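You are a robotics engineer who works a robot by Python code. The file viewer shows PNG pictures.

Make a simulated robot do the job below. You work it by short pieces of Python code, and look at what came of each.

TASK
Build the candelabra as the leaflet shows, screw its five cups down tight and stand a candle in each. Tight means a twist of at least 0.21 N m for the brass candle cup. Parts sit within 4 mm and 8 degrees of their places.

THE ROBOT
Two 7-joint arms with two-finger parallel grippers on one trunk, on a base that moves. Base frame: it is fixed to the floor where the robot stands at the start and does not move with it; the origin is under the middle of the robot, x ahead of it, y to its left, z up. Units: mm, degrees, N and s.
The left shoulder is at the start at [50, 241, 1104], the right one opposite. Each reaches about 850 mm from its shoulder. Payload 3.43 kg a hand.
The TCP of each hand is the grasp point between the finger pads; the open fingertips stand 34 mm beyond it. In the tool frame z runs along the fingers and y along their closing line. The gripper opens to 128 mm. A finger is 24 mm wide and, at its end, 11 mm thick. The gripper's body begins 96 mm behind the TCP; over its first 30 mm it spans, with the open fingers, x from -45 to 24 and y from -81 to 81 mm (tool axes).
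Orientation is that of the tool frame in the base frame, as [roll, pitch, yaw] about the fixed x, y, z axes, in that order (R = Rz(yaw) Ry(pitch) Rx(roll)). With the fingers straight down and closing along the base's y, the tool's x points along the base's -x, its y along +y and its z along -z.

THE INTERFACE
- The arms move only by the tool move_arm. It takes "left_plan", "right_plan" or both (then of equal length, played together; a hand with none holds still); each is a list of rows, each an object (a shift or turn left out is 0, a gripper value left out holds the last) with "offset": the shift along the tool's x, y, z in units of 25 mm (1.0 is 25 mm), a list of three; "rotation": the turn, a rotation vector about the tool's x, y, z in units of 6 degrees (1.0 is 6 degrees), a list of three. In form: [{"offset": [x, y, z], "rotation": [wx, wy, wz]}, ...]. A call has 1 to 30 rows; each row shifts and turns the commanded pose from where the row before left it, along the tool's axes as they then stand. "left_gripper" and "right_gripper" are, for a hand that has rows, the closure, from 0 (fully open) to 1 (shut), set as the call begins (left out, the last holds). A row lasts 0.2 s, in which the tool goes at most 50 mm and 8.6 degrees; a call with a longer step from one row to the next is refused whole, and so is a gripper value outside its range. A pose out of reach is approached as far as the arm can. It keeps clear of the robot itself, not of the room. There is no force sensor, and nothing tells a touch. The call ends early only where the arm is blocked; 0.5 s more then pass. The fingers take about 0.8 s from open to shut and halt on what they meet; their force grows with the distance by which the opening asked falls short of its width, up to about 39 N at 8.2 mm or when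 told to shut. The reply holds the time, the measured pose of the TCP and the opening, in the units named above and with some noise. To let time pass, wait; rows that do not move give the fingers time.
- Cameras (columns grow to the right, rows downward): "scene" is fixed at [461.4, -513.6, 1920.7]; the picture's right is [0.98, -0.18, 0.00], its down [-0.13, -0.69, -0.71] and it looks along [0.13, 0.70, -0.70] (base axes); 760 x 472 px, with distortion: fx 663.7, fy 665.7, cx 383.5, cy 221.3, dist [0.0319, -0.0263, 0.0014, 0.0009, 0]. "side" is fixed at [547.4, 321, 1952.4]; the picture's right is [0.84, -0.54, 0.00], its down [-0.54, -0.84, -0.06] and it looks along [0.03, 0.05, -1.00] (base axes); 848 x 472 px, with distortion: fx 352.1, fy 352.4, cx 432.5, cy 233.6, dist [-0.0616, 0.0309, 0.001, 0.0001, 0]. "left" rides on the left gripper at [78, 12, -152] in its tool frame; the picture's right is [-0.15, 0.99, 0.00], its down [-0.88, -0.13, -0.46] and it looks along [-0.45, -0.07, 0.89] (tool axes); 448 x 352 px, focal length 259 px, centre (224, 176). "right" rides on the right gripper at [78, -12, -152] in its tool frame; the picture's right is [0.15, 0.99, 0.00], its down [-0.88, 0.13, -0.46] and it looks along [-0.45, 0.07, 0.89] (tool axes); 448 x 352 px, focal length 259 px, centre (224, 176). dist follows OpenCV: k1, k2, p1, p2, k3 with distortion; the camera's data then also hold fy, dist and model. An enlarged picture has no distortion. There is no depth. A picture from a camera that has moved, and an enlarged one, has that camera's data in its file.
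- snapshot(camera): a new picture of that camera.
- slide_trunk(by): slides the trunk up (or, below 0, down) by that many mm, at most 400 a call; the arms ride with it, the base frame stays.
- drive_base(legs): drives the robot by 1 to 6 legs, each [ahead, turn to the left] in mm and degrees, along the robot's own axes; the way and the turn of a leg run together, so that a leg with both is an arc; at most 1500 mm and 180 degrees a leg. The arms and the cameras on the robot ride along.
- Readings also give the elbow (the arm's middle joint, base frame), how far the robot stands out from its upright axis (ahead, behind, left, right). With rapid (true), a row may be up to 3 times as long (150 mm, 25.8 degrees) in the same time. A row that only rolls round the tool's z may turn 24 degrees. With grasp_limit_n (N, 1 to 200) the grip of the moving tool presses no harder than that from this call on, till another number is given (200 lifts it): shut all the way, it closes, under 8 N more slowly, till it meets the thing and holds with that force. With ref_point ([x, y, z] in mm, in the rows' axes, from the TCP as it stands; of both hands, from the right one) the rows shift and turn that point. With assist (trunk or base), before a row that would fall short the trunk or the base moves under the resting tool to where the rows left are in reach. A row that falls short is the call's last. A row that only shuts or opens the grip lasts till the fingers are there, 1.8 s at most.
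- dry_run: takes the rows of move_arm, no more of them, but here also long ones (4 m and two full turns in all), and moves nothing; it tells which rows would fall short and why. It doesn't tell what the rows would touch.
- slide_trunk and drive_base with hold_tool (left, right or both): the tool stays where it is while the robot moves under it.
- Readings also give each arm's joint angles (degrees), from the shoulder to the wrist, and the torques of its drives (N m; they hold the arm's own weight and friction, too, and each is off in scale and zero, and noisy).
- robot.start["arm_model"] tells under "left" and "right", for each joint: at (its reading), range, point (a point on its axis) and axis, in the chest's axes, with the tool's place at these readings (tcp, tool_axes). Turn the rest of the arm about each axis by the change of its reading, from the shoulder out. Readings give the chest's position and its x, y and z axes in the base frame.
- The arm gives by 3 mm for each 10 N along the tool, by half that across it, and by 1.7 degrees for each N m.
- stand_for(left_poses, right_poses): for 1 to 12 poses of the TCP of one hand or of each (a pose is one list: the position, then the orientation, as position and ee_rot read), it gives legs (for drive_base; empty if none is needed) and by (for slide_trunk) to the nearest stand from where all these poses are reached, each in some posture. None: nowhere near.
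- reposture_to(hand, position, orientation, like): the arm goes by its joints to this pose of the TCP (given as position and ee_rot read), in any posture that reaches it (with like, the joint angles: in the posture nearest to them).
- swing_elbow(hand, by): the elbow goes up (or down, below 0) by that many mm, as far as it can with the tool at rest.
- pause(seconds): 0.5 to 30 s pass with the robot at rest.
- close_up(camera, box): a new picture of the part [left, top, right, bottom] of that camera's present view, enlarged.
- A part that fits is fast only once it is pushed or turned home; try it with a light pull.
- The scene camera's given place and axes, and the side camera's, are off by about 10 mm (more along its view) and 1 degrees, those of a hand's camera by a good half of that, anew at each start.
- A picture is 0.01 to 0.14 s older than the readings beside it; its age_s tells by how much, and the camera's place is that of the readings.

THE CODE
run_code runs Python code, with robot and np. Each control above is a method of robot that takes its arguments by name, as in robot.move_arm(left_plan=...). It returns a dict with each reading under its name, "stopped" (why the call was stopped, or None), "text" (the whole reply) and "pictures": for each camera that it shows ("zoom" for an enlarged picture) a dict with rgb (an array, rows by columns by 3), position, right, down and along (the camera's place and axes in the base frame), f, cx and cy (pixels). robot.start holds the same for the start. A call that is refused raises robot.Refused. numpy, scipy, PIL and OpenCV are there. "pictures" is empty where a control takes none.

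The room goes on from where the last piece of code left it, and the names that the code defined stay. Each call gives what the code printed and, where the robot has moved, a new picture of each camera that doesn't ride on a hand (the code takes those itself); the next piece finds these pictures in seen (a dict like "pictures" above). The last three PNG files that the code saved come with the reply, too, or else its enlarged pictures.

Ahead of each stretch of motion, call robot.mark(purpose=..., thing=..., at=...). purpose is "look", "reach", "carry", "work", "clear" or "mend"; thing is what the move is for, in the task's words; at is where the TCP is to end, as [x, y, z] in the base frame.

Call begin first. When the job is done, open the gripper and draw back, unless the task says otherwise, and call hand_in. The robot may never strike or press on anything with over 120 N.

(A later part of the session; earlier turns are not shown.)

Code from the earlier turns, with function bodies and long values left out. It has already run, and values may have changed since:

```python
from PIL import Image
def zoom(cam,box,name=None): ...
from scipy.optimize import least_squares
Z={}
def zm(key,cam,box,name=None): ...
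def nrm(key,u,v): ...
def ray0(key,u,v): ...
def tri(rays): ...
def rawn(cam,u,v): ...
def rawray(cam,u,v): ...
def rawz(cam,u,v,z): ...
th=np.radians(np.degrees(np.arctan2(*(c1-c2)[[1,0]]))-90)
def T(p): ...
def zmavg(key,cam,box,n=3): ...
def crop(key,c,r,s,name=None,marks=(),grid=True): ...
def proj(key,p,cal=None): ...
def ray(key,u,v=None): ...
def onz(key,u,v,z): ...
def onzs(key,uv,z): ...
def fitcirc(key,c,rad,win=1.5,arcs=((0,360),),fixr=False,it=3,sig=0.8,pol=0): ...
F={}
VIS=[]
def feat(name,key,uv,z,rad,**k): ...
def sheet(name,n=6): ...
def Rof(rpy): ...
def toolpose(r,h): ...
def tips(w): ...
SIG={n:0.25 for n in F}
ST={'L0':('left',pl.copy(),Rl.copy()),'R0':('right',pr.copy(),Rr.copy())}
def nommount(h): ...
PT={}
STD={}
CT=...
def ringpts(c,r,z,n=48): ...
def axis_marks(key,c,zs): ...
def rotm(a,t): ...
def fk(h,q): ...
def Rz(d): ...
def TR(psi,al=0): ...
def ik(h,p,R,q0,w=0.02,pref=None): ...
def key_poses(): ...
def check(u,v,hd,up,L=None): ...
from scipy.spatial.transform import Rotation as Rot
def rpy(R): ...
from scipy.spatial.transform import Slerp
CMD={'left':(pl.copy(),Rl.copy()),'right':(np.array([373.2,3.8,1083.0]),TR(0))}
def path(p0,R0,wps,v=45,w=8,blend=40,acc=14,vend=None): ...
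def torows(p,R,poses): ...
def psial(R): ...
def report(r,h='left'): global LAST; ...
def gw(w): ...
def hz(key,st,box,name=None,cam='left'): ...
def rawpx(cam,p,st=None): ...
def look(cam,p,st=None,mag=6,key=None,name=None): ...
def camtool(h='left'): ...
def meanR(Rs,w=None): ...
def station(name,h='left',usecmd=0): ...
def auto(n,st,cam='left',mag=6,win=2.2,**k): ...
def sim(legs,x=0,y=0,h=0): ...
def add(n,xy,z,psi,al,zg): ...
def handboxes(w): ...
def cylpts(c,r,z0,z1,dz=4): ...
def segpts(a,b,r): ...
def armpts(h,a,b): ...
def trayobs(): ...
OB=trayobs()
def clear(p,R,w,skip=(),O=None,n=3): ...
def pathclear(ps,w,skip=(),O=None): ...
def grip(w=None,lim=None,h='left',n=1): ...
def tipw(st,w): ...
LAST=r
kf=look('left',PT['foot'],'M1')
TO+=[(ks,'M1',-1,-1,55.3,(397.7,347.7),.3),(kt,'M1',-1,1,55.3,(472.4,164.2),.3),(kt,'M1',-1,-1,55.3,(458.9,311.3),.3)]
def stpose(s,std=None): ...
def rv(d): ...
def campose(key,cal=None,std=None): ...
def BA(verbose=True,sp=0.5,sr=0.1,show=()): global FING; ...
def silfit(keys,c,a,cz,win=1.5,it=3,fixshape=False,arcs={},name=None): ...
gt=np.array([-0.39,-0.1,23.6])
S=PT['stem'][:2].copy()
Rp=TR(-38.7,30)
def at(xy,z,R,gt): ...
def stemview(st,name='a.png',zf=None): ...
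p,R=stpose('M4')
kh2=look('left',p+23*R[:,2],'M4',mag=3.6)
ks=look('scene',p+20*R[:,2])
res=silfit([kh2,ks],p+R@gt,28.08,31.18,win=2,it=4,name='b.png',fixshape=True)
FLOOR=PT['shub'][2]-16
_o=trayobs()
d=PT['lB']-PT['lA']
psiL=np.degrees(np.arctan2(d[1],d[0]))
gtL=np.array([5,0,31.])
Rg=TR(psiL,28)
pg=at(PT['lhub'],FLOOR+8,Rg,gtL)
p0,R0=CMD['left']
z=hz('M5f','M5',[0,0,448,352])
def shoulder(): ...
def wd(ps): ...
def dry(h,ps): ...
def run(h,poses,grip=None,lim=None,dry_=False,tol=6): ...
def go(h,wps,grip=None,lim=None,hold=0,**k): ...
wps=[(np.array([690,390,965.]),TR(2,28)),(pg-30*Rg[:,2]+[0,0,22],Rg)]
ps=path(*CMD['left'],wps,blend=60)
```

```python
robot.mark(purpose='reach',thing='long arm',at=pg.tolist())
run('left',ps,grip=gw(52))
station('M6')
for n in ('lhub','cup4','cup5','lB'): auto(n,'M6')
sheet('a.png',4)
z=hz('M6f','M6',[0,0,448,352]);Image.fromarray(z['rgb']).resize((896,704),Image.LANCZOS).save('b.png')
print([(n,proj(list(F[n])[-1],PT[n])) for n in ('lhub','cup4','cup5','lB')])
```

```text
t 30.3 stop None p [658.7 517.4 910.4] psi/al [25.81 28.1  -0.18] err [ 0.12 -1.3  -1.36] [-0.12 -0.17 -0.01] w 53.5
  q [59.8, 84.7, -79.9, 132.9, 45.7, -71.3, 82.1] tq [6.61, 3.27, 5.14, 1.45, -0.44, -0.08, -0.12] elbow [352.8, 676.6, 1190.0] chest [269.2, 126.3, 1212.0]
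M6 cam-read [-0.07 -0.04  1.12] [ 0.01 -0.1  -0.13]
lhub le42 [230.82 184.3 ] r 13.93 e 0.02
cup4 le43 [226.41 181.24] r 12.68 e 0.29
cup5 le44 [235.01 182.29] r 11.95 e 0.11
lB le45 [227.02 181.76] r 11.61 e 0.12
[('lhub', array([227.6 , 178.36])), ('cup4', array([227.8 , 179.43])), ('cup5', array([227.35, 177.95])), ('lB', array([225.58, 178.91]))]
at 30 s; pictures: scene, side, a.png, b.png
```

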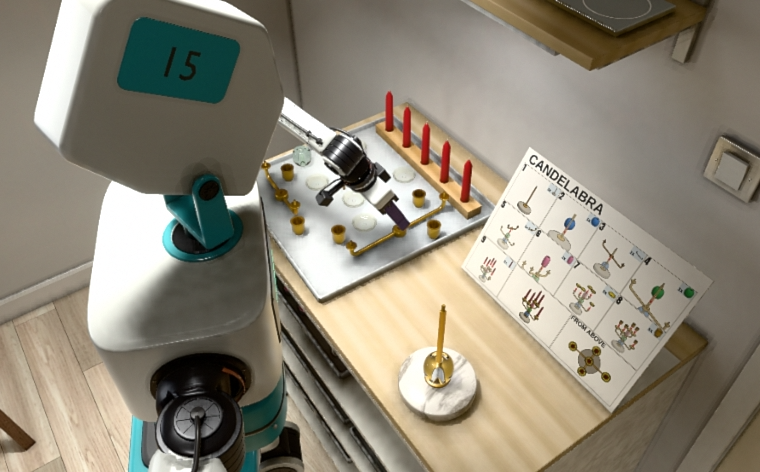

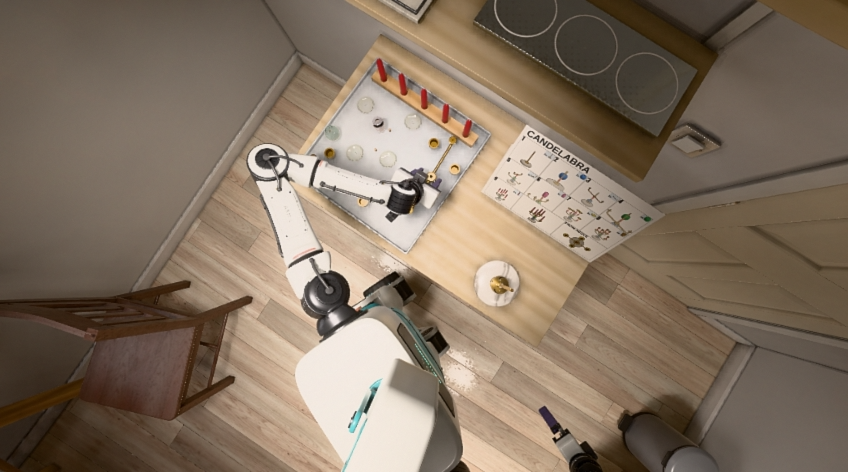

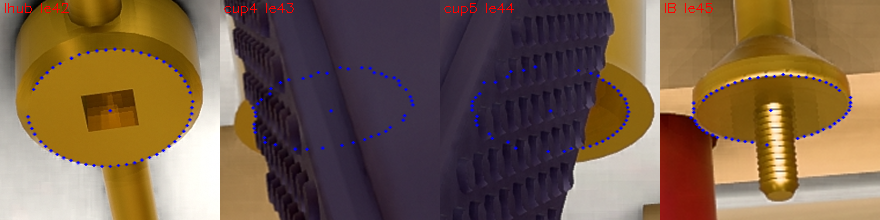

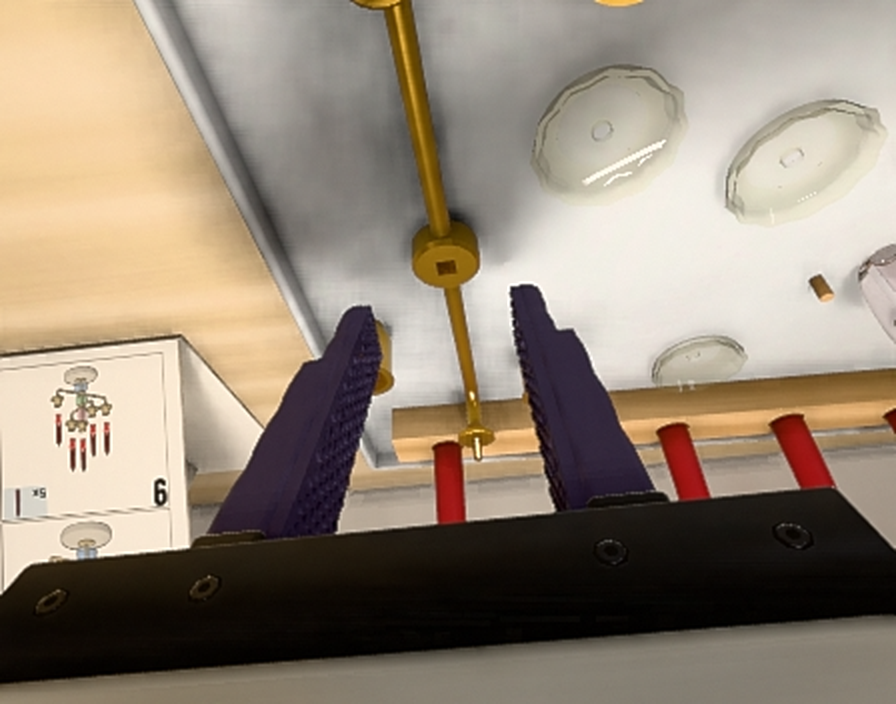

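```python
for n in ('cup4','cup5'): F[n].pop(list(F[n])[-1])
HIST=[]
def note_pose(h='left'):
    for p,R in (toolpose(LAST,h),camtool(h)): HIST.append([CMD[h][0].copy(),CMD[h][1].copy(),p,R])
def rebase(h='left',last=40):
    H=HIST[-last:];c=CMD[h][0]
    def f(x):
        Q=rv(x[3:]);return np.concatenate([np.r_[(Q@(a-c)+c+x[:3]-p)/.7,np.degrees(Rot.from_matrix(Q@A@R.T).as_rotvec())/.12] for a,A,p,R in H])
    x=least_squares(f,np.zeros(6),loss='soft_l1',f_scale=2).x;Q=rv(x[3:])
    for e in HIST: e[0]=Q@(e[0]-c)+c+x[:3];e[1]=Q@e[1]
    CMD[h]=(c+x[:3],Q@CMD[h][1]);return x
def station(name,h='left',w=2.0):
    note_pose(h);x=rebase(h)
    (_,_,p,R),(_,_,p2,R2)=HIST[-2:]
    ST[name]=(h,np.average([p,p2,CMD[h][0]],0,[1,1,w]),meanR([R,R2,CMD[h][1]],[1,1,w]));STD[name]=np.zeros(6)
    print(name,'rebase',x,'st-cmd',ST[name][1]-CMD[h][0])
p5=ST['M5'];HIST.append([p5[1].copy(),p5[2].copy(),p5[1].copy(),p5[2].copy()]);HIST.append([p5[1].copy(),p5[2].copy(),p5[1].copy(),p5[2].copy()])
station('M6')
BA(show=('stem','lhub','shub'))
FLOOR=PT['lhub'][2]-16
pg=at(PT['lhub'],FLOOR+8.3,Rg,gtL)
go('left',[(pg+[0,0,18]-5*Rg[:,2],Rg,18),(pg,Rg,8)],blend=10,hold=1)
station('M7')
kh=look('left',PT['lhub'],'M7',mag=4);ks=look('scene',PT['lhub'])
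Image.fromarray(np.hstack([crop(kh,(224,176),(175,175),2,marks=list(proj(kh,ringpts(PT['lhub'],14,PT['lhub'][2])))),crop(ks,(380,236),(116.7,116.7),3,marks=proj(ks,tipw('M7',52)))[:700]])).save('a.png')
```

```text
M6 rebase [ 0.17 -0.7  -0.53 -0.08 -0.1  -0.03] st-cmd [-0.04 -0.31 -0.13]
cost 41.4 120
scene [ 1.69  4.65 17.04  0.16 -0.48  0.39] [1.67 1.35 1.93 0.05 0.08 0.09]
side [ 4.52  0.43  0.66 -0.22 -0.03 -0.2 ] [1.57 1.49 1.32 0.08 0.09 0.11]
left [ 2.98 -2.51 -5.51  0.04 -0.53 -0.43] [0.44 0.44 0.57 0.1  0.11 0.07]
fing [11.65  0.71 33.91]
L0 [-0.   -0.06 -0.05  0.06  0.04 -0.03]; L1 [ 0.14 -0.09 -0.04 -0.04 -0.01  0.05]; L2 [ 0.06  0.28  0.12 -0.03 -0.06 -0.07]; L3 [-0.17  0.06 -0.1  -0.01  0.01  0.03]; L5 [ 0.05 -0.02  0.09 -0.   -0.   -0.  ]; M1 [ 0.11  0.32  0.18  0.01 -0.02 -0.01]; M6 [-0.13 -0.33 -0.23 -0.02  0.01 -0.01]; PRE [-0.06  0.13  0.04 -0.   -0.   -0.03]; R0 [-0.09 -0.14  0.06 -0.    0.    0.  ]; 
stem [ 671.15  132.   1061.61] [0.57 0.5  0.71]
lhub [680.92 529.92 841.61] [0.81 0.58 0.81]
shub [427.22 701.66 841.74] [0.98 0.98 0.82]
big: [('d1', 't1', [-0.1, 0.77]), ('d3', 'L0a', [-0.13, -0.7]), ('d4', 's3', [-0.0, 0.94]), ('tip', 'gT2', [-0.01, -0.69])]
t 31.8 stop None p [671.  526.1 864.5] psi/al [25.66 27.9  -0.27] err [-0.8   0.6   0.87] [-0.28 -0.03 -0.16] w 52.6
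  q [55.1, 80.8, -82.5, 126.0, 39.5, -65.7, 83.7] tq [6.58, 4.7, 5.24, 2.19, -0.53, 0.09, -0.05] elbow [367.8, 668.3, 1173.6] chest [269.3, 126.4, 1212.0]
M7 rebase [ 0.08  0.09  0.18 -0.04 -0.02 -0.06] st-cmd [-0.09  0.14  0.26]
at 32 s; pictures: scene, side, a.png
```

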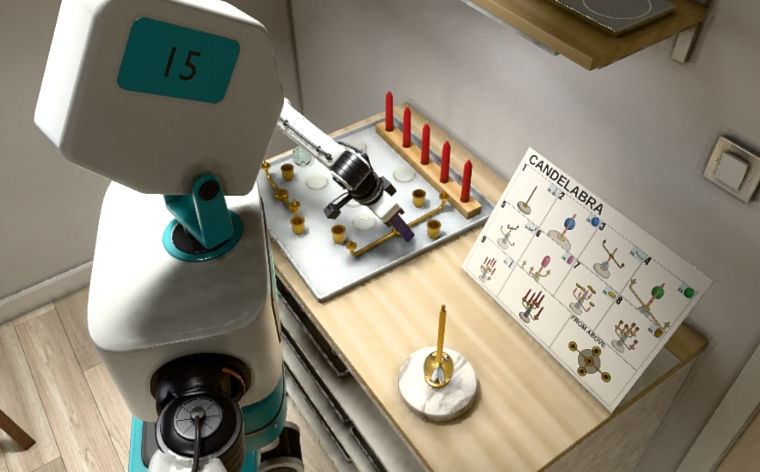

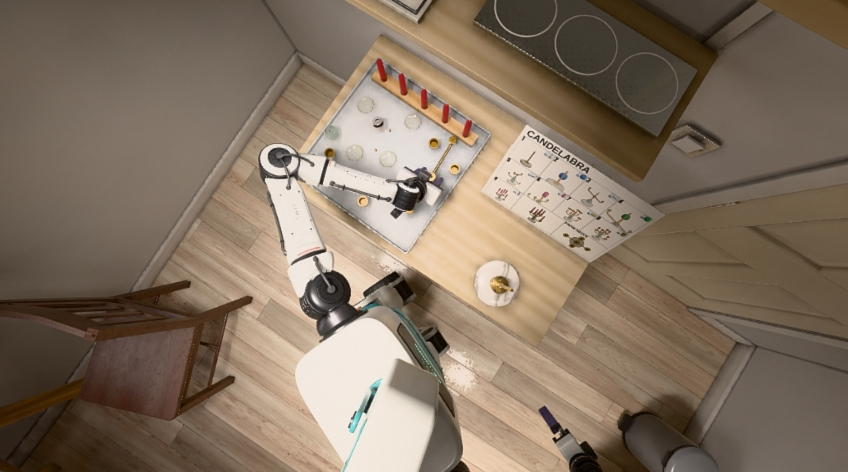

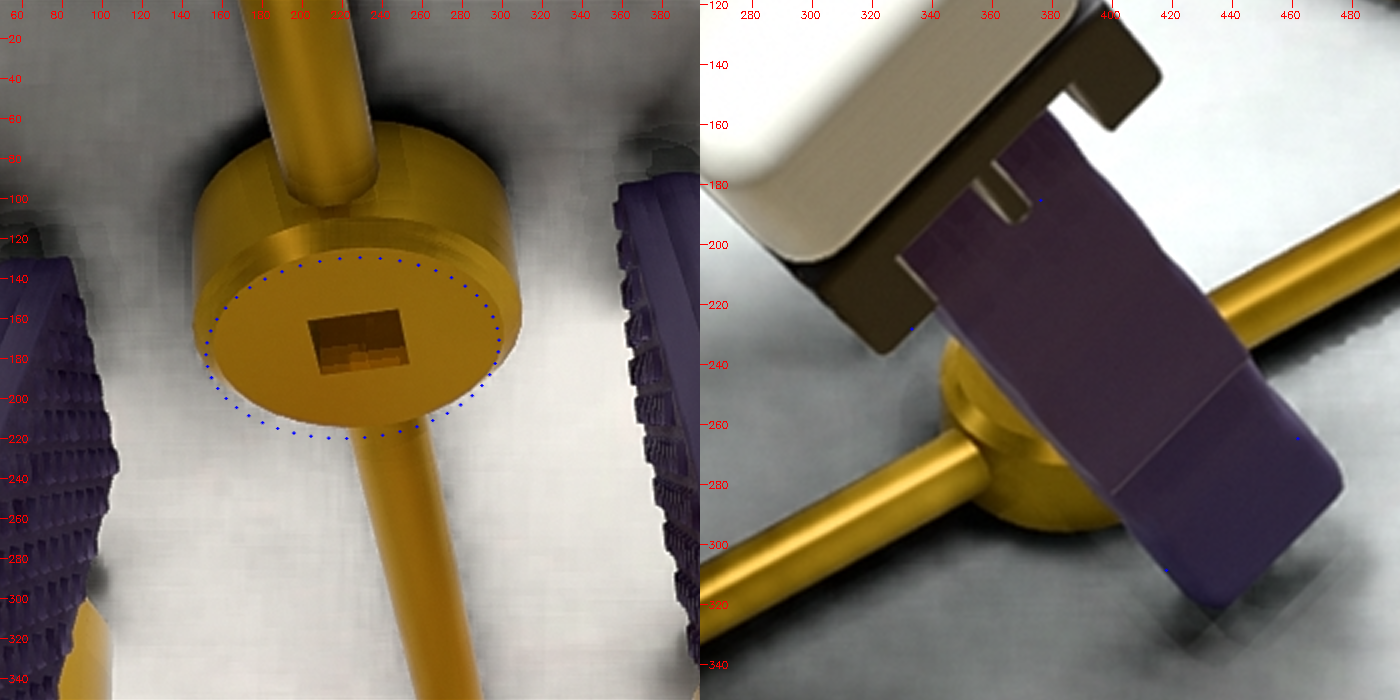

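```python
def station(name,h='left',w=0.8):
    note_pose(h);x=rebase(h)
    (_,_,p,R),(_,_,p2,R2)=HIST[-2:]
    ST[name]=(h,np.average([p,p2,CMD[h][0]],0,[1,1,w]),meanR([R,R2,CMD[h][1]],[1,1,w]));STD[name]=np.zeros(6)
    print(name,'rebase',x,'st-cmd',ST[name][1]-CMD[h][0])
feat('lhub',kh,(228,171),PT['lhub'][2],14,win=1.2);VIS.clear()
TO.append((ks,'M7',1,-1,52.6,(418,309.5),1.0)) if False else None
robot.mark(purpose='reach',thing='long arm',at=pg.tolist())
grip(lim=39)
station('M8')
kh0=look('left',PT['lhub'],'M8',mag=6)
crop(kh0,(224,176),(150,150),3,'a.png',marks=list(proj(kh0,ringpts(PT['lhub'],14,PT['lhub'][2]))))
Rp=TR(-55,28)
hp=S-25*np.array([np.cos(np.radians(-55)),np.sin(np.radians(-55))])
wps=[(pg+[0,0,110],Rg),(np.array([700,380,1085.]),TR(-12,28)),(at(S,1082,Rp,gtL)+[0,0,14],Rp)]
ps=path(*CMD['left'],wps,blend=70,v=40,w=7);print(len(ps),wd(ps),pathclear(ps,32,['long']),dry('left',ps))
held=(armpts(PT['lhub'],PT['lA'],PT['lB'])-pg)@Rg
def heldclear(ps,held,skip=()):
    from scipy.spatial import cKDTree
    out=[]
    X=np.vstack([p+held[::2]@R.T for p,R in ps])
    t=cKDTree(X)
    for n,o in OB.items():
        if n not in skip: out.append((round(float(t.query(o)[0].min()),1),n))
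    return sorted(out)[:4]
def dense(ps,p0,n=4):
    ps=[p0]+list(ps);o=[]
    for (a,A),(b,B) in zip(ps[:-1],ps[1:]):
        sl=Slerp([0,1],Rot.from_matrix([A,B]))
        o+=[(a+(b-a)*t,sl(t).as_matrix()) for t in np.arange(1,n+1)/n]
    return o
lf=[Rz(np.degrees(th))@np.array([u,v,z]) for v in np.linspace(-378,46,30) for u,z in zip(np.linspace(888,1045,20),np.linspace(821,1088,20))];OB['leaflet']=np.array(lf)
print(heldclear(dense(ps,CMD['left']),held,['long']))
```

```text
lhub le46 [228.18 171.85] r 13.74 e 0.04
t 32.8 stop None p [670.7 526.1 864.5] psi/al [25.61 28.   -0.18] err [-1.18  0.51  0.69] [-0.12 -0.06 -0.16] w 25.5
  q [55.1, 80.8, -82.5, 126.0, 39.5, -65.7, 83.7] tq [7.05, 4.01, 5.3, 1.94, -0.43, 0.08, -0.12] elbow [363.2, 672.1, 1173.2] chest [269.2, 126.4, 1212.0]
M8 rebase [-0.04  0.04  0.12 -0.02 -0.01 -0.04] st-cmd [-0.31  0.13  0.28]
17 (272, 341) [(28.6, 'stem', 'fing'), (29.5, 'd3', 'fing'), (30.4, 'cup5', 'fing'), (46.4, 'rim', 'fing')] every row is in reach
[(17.1, 'rack'), (22.4, 'stem'), (25.5, 'c5'), (25.8, 'cup4')]
at 33 s; pictures: scene, side, a.png
```

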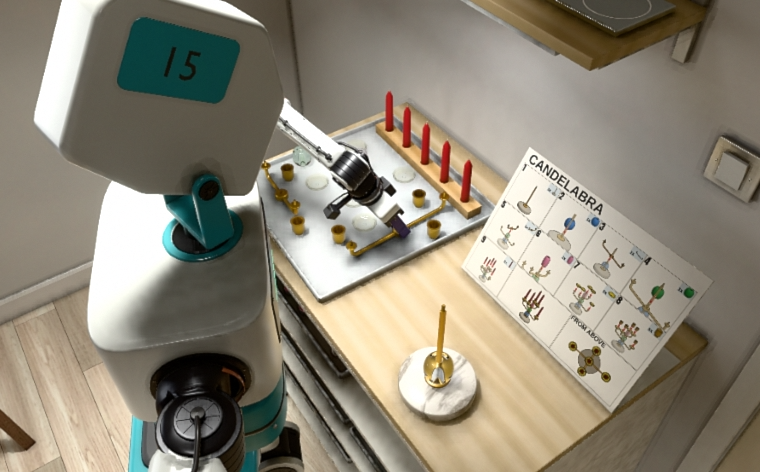

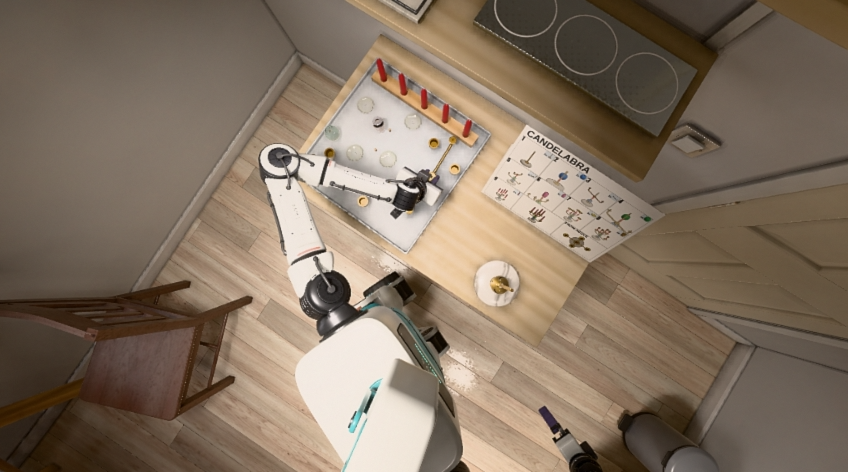

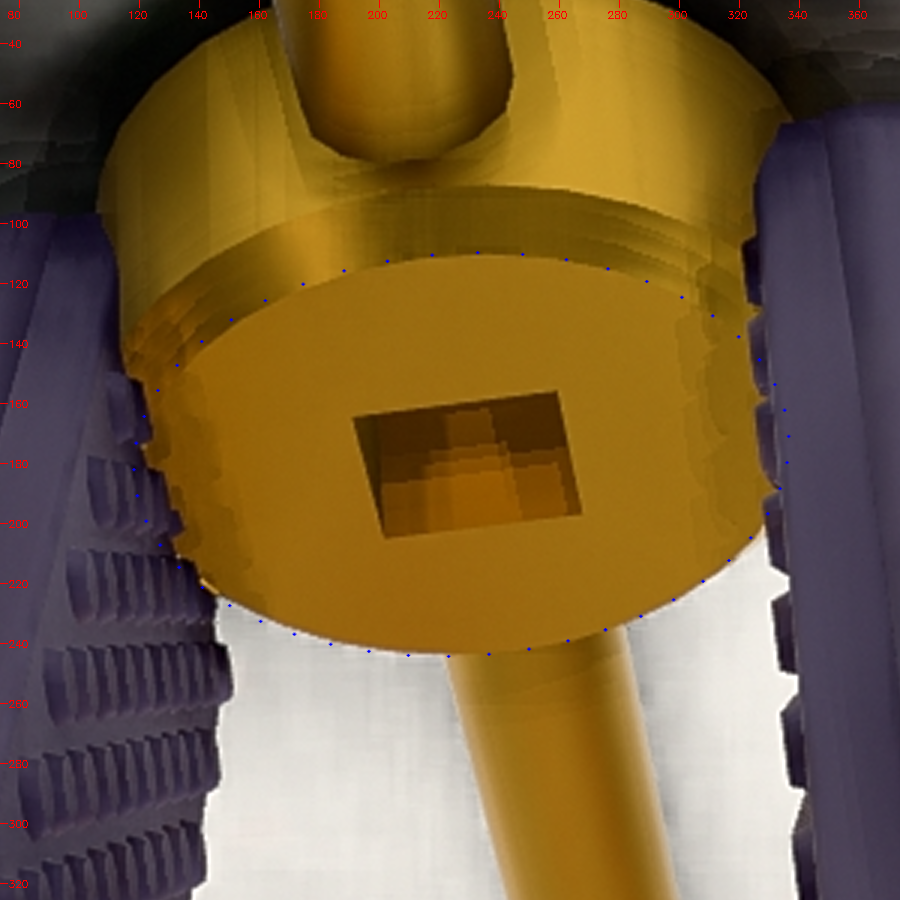

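```python
robot.mark(purpose='carry',thing='long arm',at=at(S,918,Rp,gtL).tolist())
go('left',[(pg+[0,0,60],Rg,25)])
station('M9')
zm('chk','left',Z[kh0]['box']);Z['chk']['st']='M9';Image.fromarray(np.hstack([Z[kh0]['rgb'],Z['chk']['rgb']])).resize((1792,704),Image.BICUBIC).save('a.png')
p,R=stpose('M9');p8,R8=stpose('M8')
hl={n:R8.T@(PT[n]-p8) for n in('lA','lB','lhub')};print(hl)
k1=look('scene',p+R@hl['lA']);k2=look('scene',p+R@hl['lB'])
Image.fromarray(np.hstack([crop(k,(380,236),(100,100),3,marks=proj(k,ringpts(p+R@hl[n],12,(p+R@hl[n])[2]))) for k,n in((k1,'lA'),(k2,'lB'))])).save('b.png')
```

```text
t 34.1 stop None p [671.5 524.2 922.7] psi/al [26.09 28.1   0.18] err [-0.3  -1.3  -0.93] [ 0.2  -0.01  0.27] w 25.5
  q [60.3, 84.0, -76.7, 131.1, 48.7, -73.1, 79.4] tq [7.83, 3.4, 6.57, 1.4, -0.7, -0.03, -0.08] elbow [353.8, 678.8, 1190.6] chest [269.4, 126.6, 1211.9]
M9 rebase [-0.03 -0.31  0.04  0.04 -0.01  0.04] st-cmd [ 0.06 -1.18 -0.07]
{'lA': array([104.15,  -0.68, -59.17]), 'lB': array([-125.18,    0.13,   62.64]), 'lhub': array([ 1.55, -0.28, 24.78])}
at 34 s; pictures: scene, side, a.png, b.png
```

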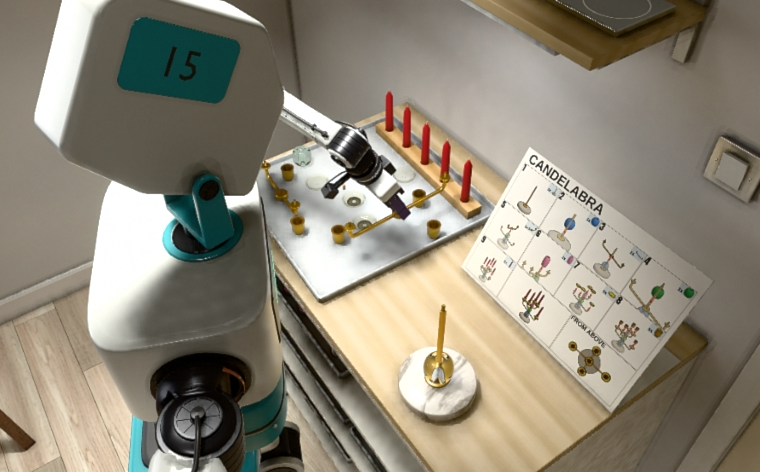

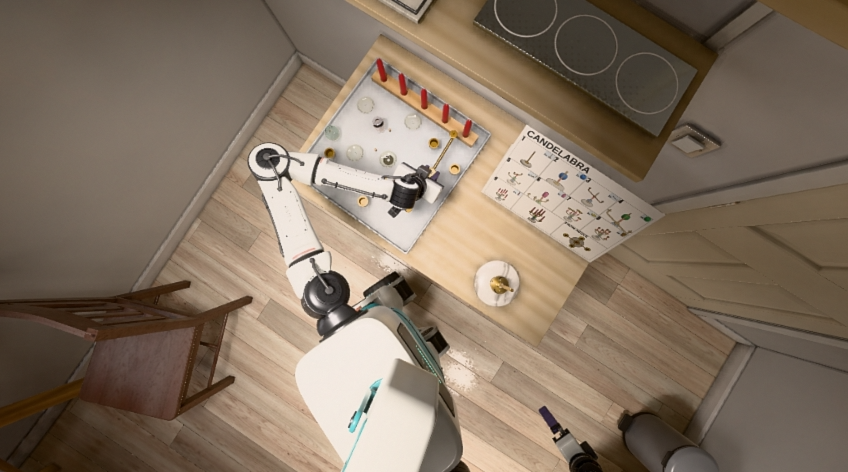

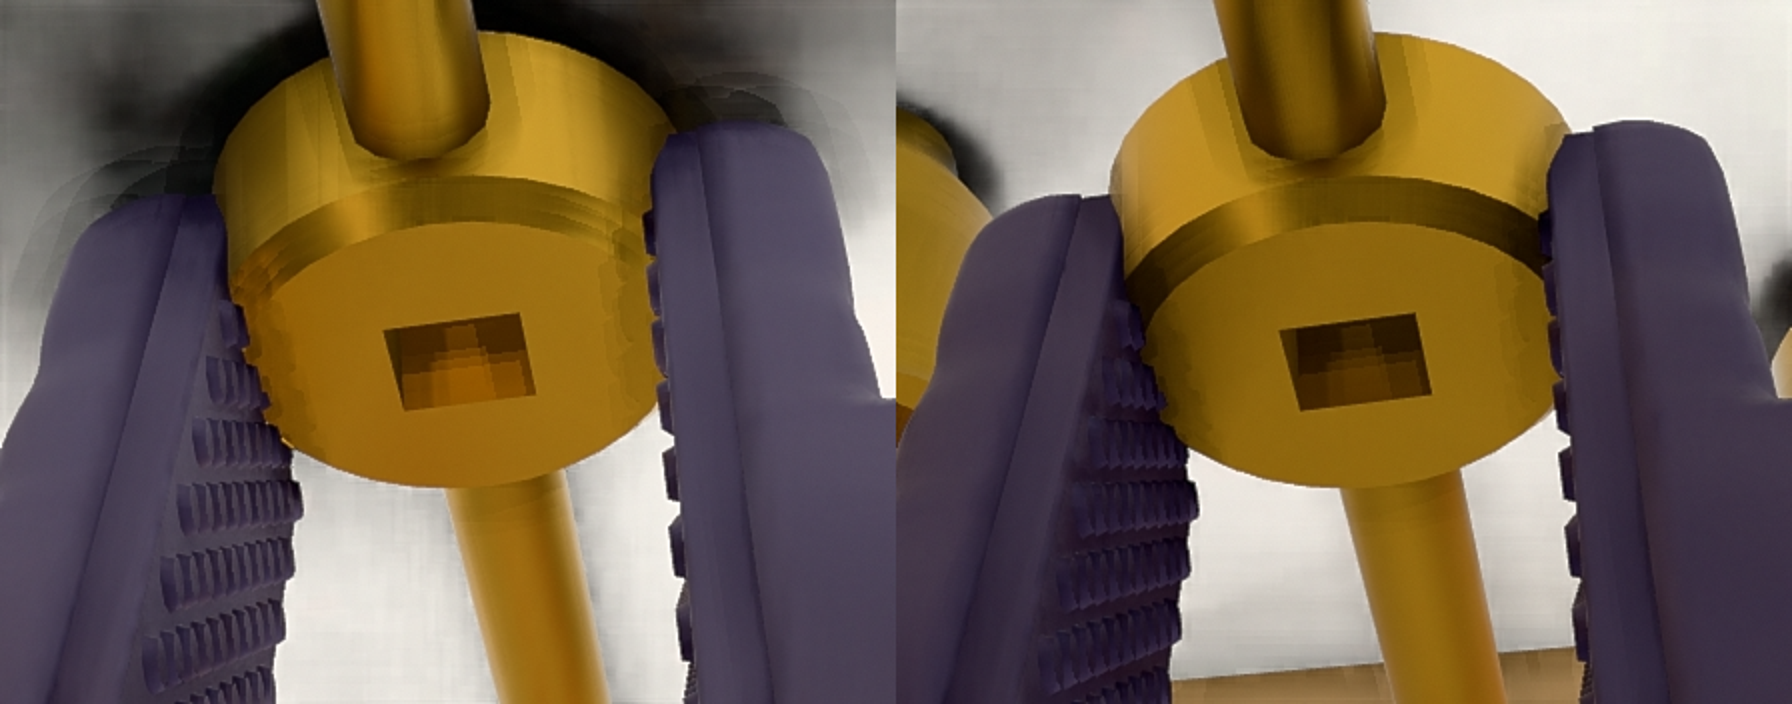

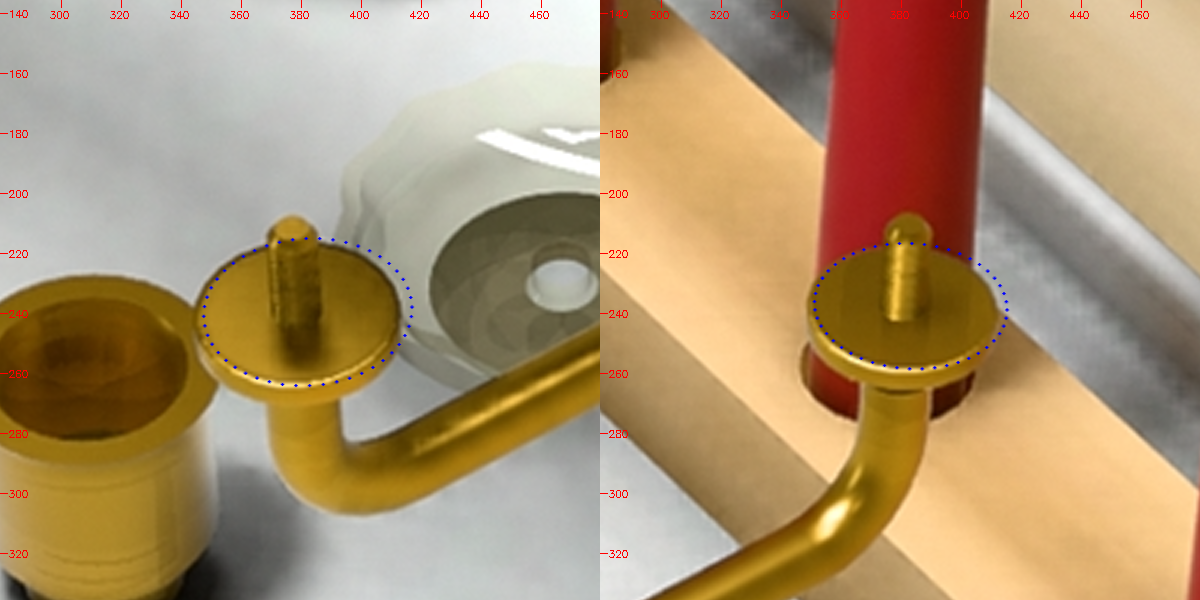

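```python
S=PT['stem'][:2].copy();OB.pop('long')
gtL=hl['lhub']+R8.T@[0,0,-8];print(gtL)
wps=[(CMD['left'][0]+[0,0,60],Rg),(np.array([700,380,1090.]),TR(-12,28)),(at(S,1100,Rp,gtL),Rp),(at(S,1078,Rp,gtL),Rp,12)]
ps=path(*CMD['left'],wps,blend=70,v=40,w=7);ps+=[ps[-1]];print(len(ps),wd(ps),pathclear(ps,32),heldclear(dense(ps,CMD['left']),held))
run('left',ps)
station('M10');p,R=stpose('M10');hc=p+R@hl['lhub']
kh=look('left',hc-[0,0,14],'M10',mag=4.5);ks=look('scene',hc-[0,0,10]);kt=look('side',hc)
def sqp(c,h,ang=35): return np.array([c+[h*2**.5*np.cos(a),h*2**.5*np.sin(a),0] for a in np.radians(ang+45+np.arange(4)*90)])
mk=lambda k:list(proj(k,sqp(hc,4.4)))+list(proj(k,sqp(PT['sq'],4)))+list(proj(k,sqp(PT['sq']-[0,0,20],4)))
crop(kh,(224,176),(224,176),3,'a.png',marks=mk(kh));Image.fromarray(np.hstack([crop(ks,(380,236),(90,90),5,marks=mk(ks)),crop(kt,(424,236),(90,90),5,marks=mk(kt))])).save('b.png')
```

```text
[ 5.3  -0.26 31.84]
18 (272, 341) [(15.6, 'stem', 'fing'), (55.7, 'cup5', 'fing'), (67.5, 'd3', 'fing'), (74.9, 'rim', 'fing')] [(13.3, 'stem'), (25.4, 'c5'), (43.0, 'cup4'), (47.7, 'cup5')]
t 37.9 stop None p [ 666.4  139.5 1107.4] psi/al [-54.79  28.1   -0.18] err [ 0.92 -1.06 -1.2 ] [-0.18  0.09  0.21] w 25.5
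  q [88.8, 29.9, -67.5, 120.6, 84.6, -86.2, 34.1] tq [12.36, -0.43, 6.86, -0.66, -0.47, 0.7, -0.07] elbow [588.3, 510.9, 1211.8] chest [269.4, 126.5, 1212.3]
M10 rebase [ 0.34 -0.34 -0.27  0.02  0.03  0.03] st-cmd [ 0.26 -1.07 -0.47]
at 38 s; pictures: scene, side, a.png, b.png
```

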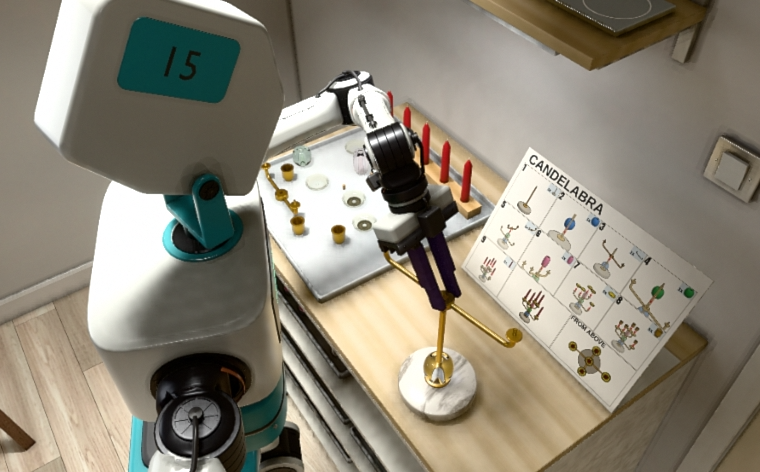

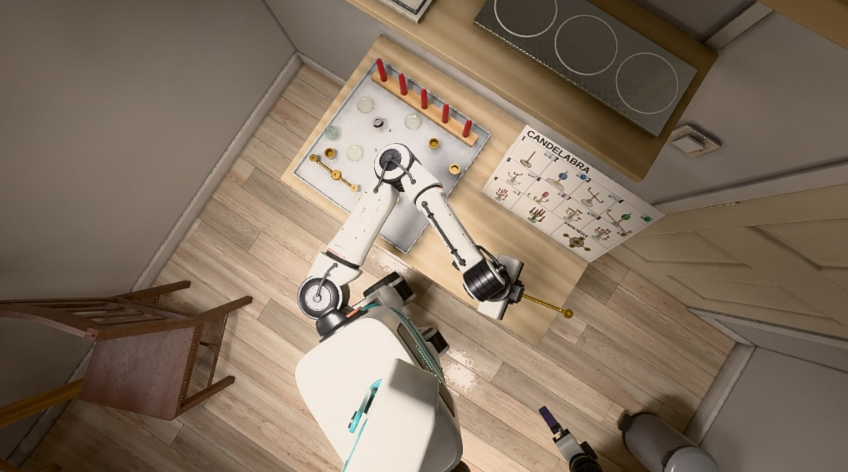

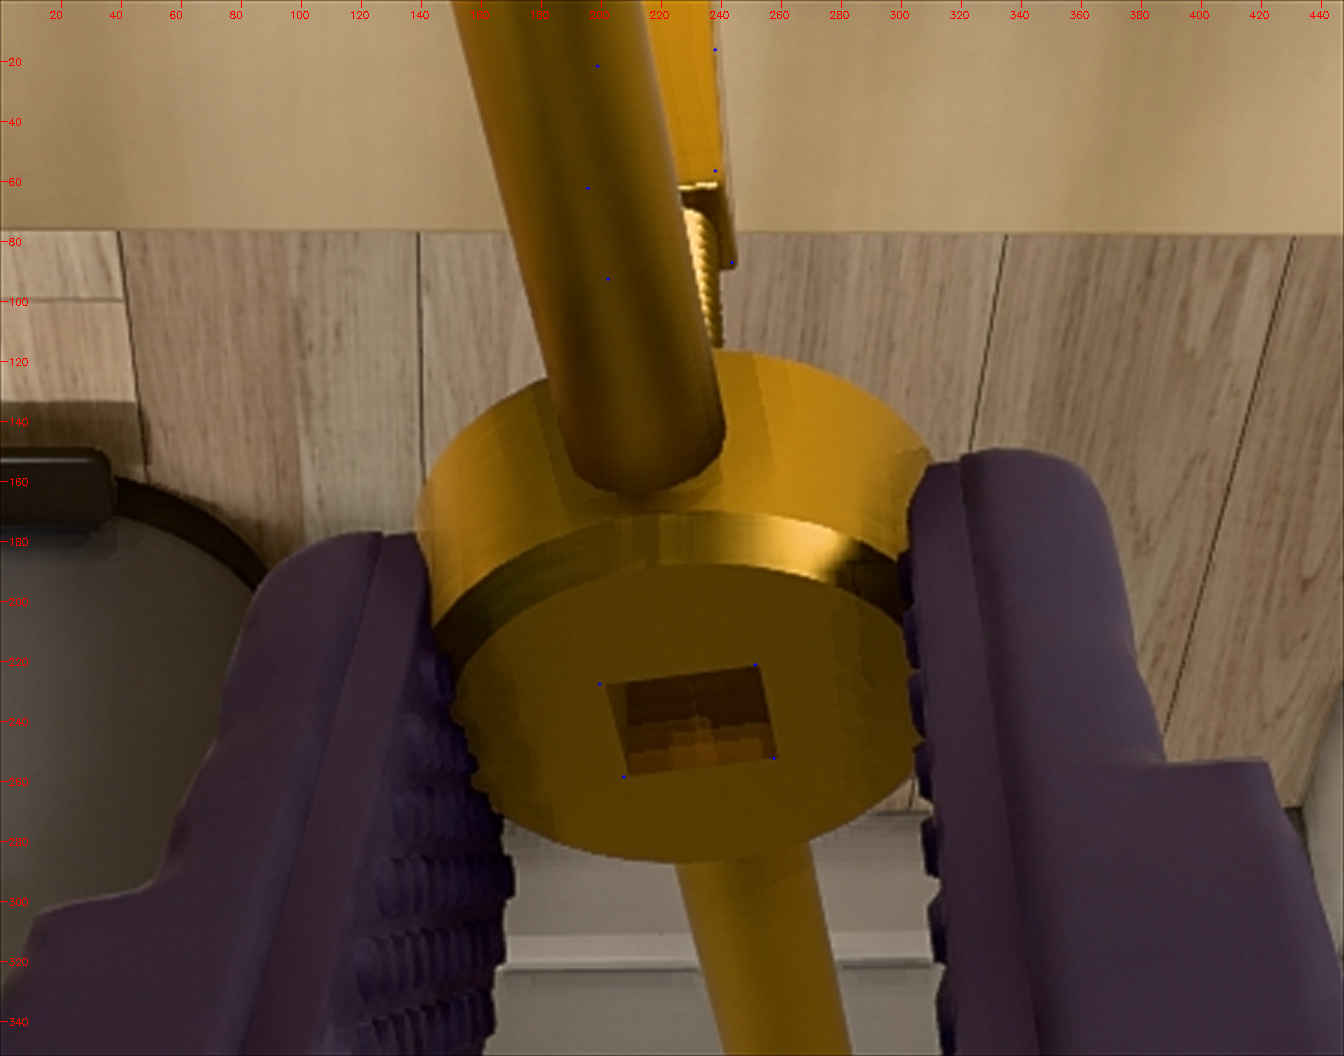

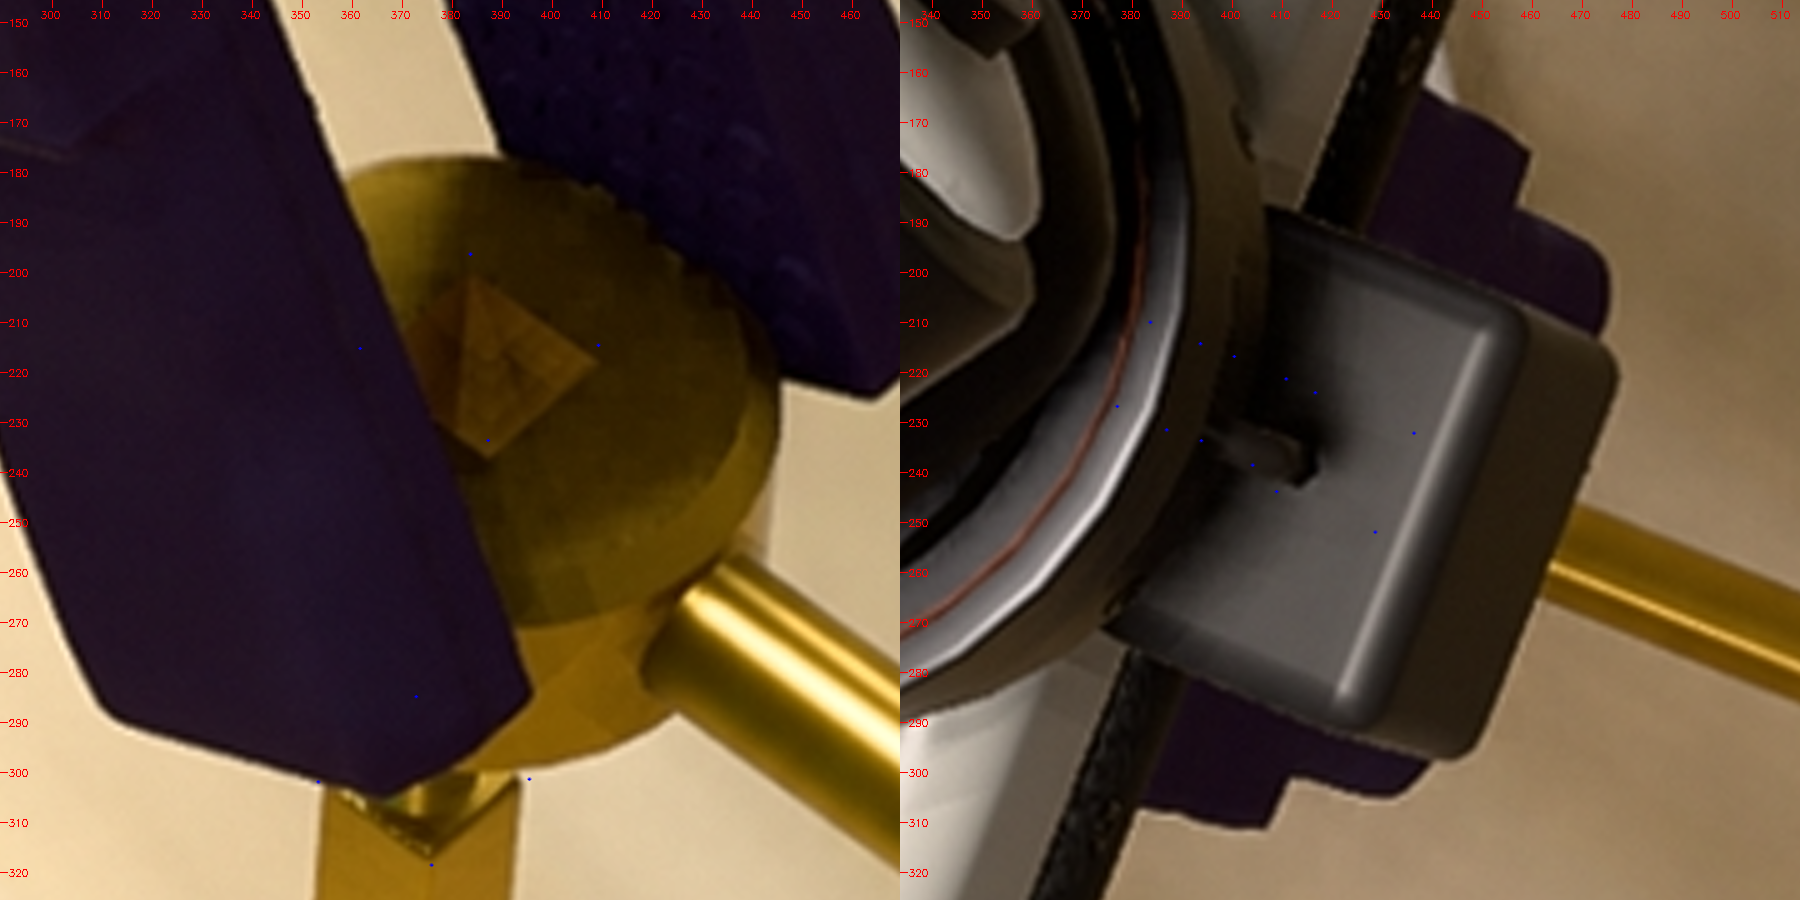

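```python
F['sq'][kh]=proj(kh,PT['sq'])+[2.2,3.1]
F['hub10']={kh:np.array([230.5,239.7]),ks:np.array([385.15,218.65])};SIG['hub10']=.15
TO.append((ks,'M10',-1,-1,25.5,(395.8,284.3),.4))
BA(show=('stem','sq','hub10'))
p,R=stpose('M10');print('hub in tool',R.T@(PT['hub10']-p),'offset',PT['hub10']-PT['stem'])
k0=[k for k in F['sq'] if Z[k].get('st')=='M1'][0]
def edgeyaw(k,uvs,z):
    q=onzs(k,uvs,z);d=np.diff(q,axis=0);return np.degrees(np.arctan2(d[:,1],d[:,0]))%90
print(edgeyaw(k0,[(194.7,131),(200,102.7),(242,105.3)],PT['sq'][2]),edgeyaw(kf,[(208.5,159.3),(241,162.8)],PT['foot'][2]))
print('hole',edgeyaw(kh,[(201.7,227.7),(252.7,221.3),(258.7,251.8),(209,258.2),(201.7,227.7)],PT['hub10'][2]))
eB=p+R@hl['lB'];k1=look('scene',eB);k2=look('side',eB)
F['tmp']={};feat('tmp',k1,proj(k1,eB),eB[2],12,win=2);feat('tmp',k2,proj(k2,eB),eB[2],12,win=2);q,e=tri([ray(k,uv) for k,uv in F.pop('tmp').items()]);d=q-PT['hub10'];print(q,e,d,np.degrees(np.arctan2(d[1],d[0])))
sheet('a.png',2)
```

```text
cost 46.0 127
scene [ 2.85  4.07 16.39  0.14 -0.54  0.34] [1.52 1.3  1.79 0.05 0.08 0.09]
side [ 4.63  0.53  0.27 -0.23 -0.05 -0.28] [1.56 1.48 1.22 0.08 0.08 0.11]
left [ 2.88 -2.43 -5.52  0.06 -0.5  -0.44] [0.42 0.43 0.55 0.09 0.1  0.07]
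fing [11.65  0.72 33.96]
L0 [-0.01 -0.05 -0.04  0.05  0.04 -0.03]; L1 [ 0.17 -0.09 -0.04 -0.04 -0.02  0.05]; L2 [ 0.02  0.33  0.05 -0.04 -0.06 -0.07]; L3 [-0.19  0.06 -0.15 -0.02  0.02  0.03]; L5 [ 0.07 -0.05  0.2  -0.   -0.01 -0.  ]; M1 [ 0.29  0.31  0.35 -0.   -0.03 -0.  ]; M10 [-0.28 -0.   -0.4   0.01 -0.   -0.01]; M6 [-0.39 -0.15 -0.39 -0.01  0.02  0.  ]; M7 [ 0.38 -0.15  0.39 -0.   -0.01 -0.  ]; PRE [-0.11  0.07  0.04 -0.   -0.    0.  ]; R0 [-0.08 -0.17  0.06 -0.    0.    0.  ]; 
stem [ 671.38  131.98 1061.75] [0.44 0.39 0.67]
sq [ 671.38  131.97 1047.04] [0.43 0.39 0.57]
hub10 [ 671.92  130.19 1084.32] [0.44 0.41 0.56]
big: [('d1', 't1', [-0.11, 0.76]), ('d3', 'L0a', [-0.13, -0.69]), ('d4', 's3', [0.0, 0.92]), ('tip', 'gT2', [-0.09, -0.78])]
hub in tool [ 1.29 -0.09 25.53] offset [ 0.54 -1.78 22.57]
[33.52 35.67] [36.11]
hole [35.02 34.97 35.51 34.37]
tmp sc54 [384.92 241.84] r 11.64 e 0.13
tmp si55 [422.84 238.14] r 11.87 e 0.10
[ 746.88   24.15 1110.6 ] [np.float64(0.11773463710988881), np.float64(0.11773463711012835)] [  74.97 -106.04   26.28] -54.74206817190158
at 38 s; pictures: a.png
```

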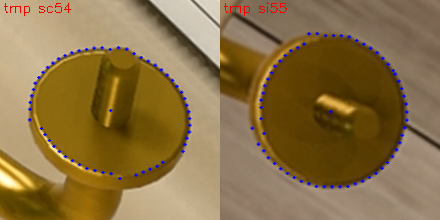

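```python
F.pop('hub10');hubw=PT.pop('hub10');hubt=R.T@(hubw-p)
p0,R0=CMD['left'];dxy=np.r_[PT['stem'][:2]-hubw[:2],0]
go('left',[(p0+dxy+[0,0,-3],R0,4),(p0+dxy+[0,0,-17],R0,6)],blend=2,hold=1)
def hubview(st,zs=PT['sq'][2]-25):
    station(st);p,R=stpose(st);hc=p+R@hubt
    kh=look('left',hc-[0,0,14],st,mag=4.5);ks=look('scene',hc-[0,0,10])
    mk=lambda k:list(proj(k,sqp(hc,4.4)))+[x for dz in(0,-20,-35) for x in proj(k,sqp(PT['sq']+[0,0,dz],4))]+[(*proj(k,PT['stem']),(255,0,0))]
    crop(kh,(224,176),(112,176),4,'a.png',marks=mk(kh));crop(ks,(380,265),(80,110),5,'b.png',marks=mk(ks))
    print('pred hub-stem',hc-PT['stem'],'hand',proj(kh,sqp(hc,4.4)).round(1).tolist(),'scene',proj(ks,sqp(hc,4.4)).round(1).tolist())
    return kh,ks,hc
kh,ks,hc=hubview('M11')
```

```text
t 39.1 stop None p [ 665.4  141.9 1091.3] psi/al [-54.79  27.9   -0.18] err [ 0.12 -0.09 -0.03] [-0.04  0.18  0.18] w 25.5
  q [86.9, 30.9, -68.7, 122.0, 82.5, -85.0, 34.1] tq [12.57, -0.6, 6.7, -0.62, -0.48, 0.67, -0.1] elbow [585.2, 517.4, 1203.7] chest [269.4, 126.4, 1212.4]
M11 rebase [ 0.05 -0.08 -0.09  0.    0.02  0.01] st-cmd [-0.15 -0.2  -0.3 ]
pred hub-stem [-0.08  0.8   6.04] hand [[252.6, 220.6], [201.0, 227.1], [208.9, 257.9], [258.8, 251.8]] scene [[384.2, 199.6], [362.6, 218.3], [387.6, 236.4], [409.2, 217.7]]
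at 39 s; pictures: scene, side, a.png, b.png
```

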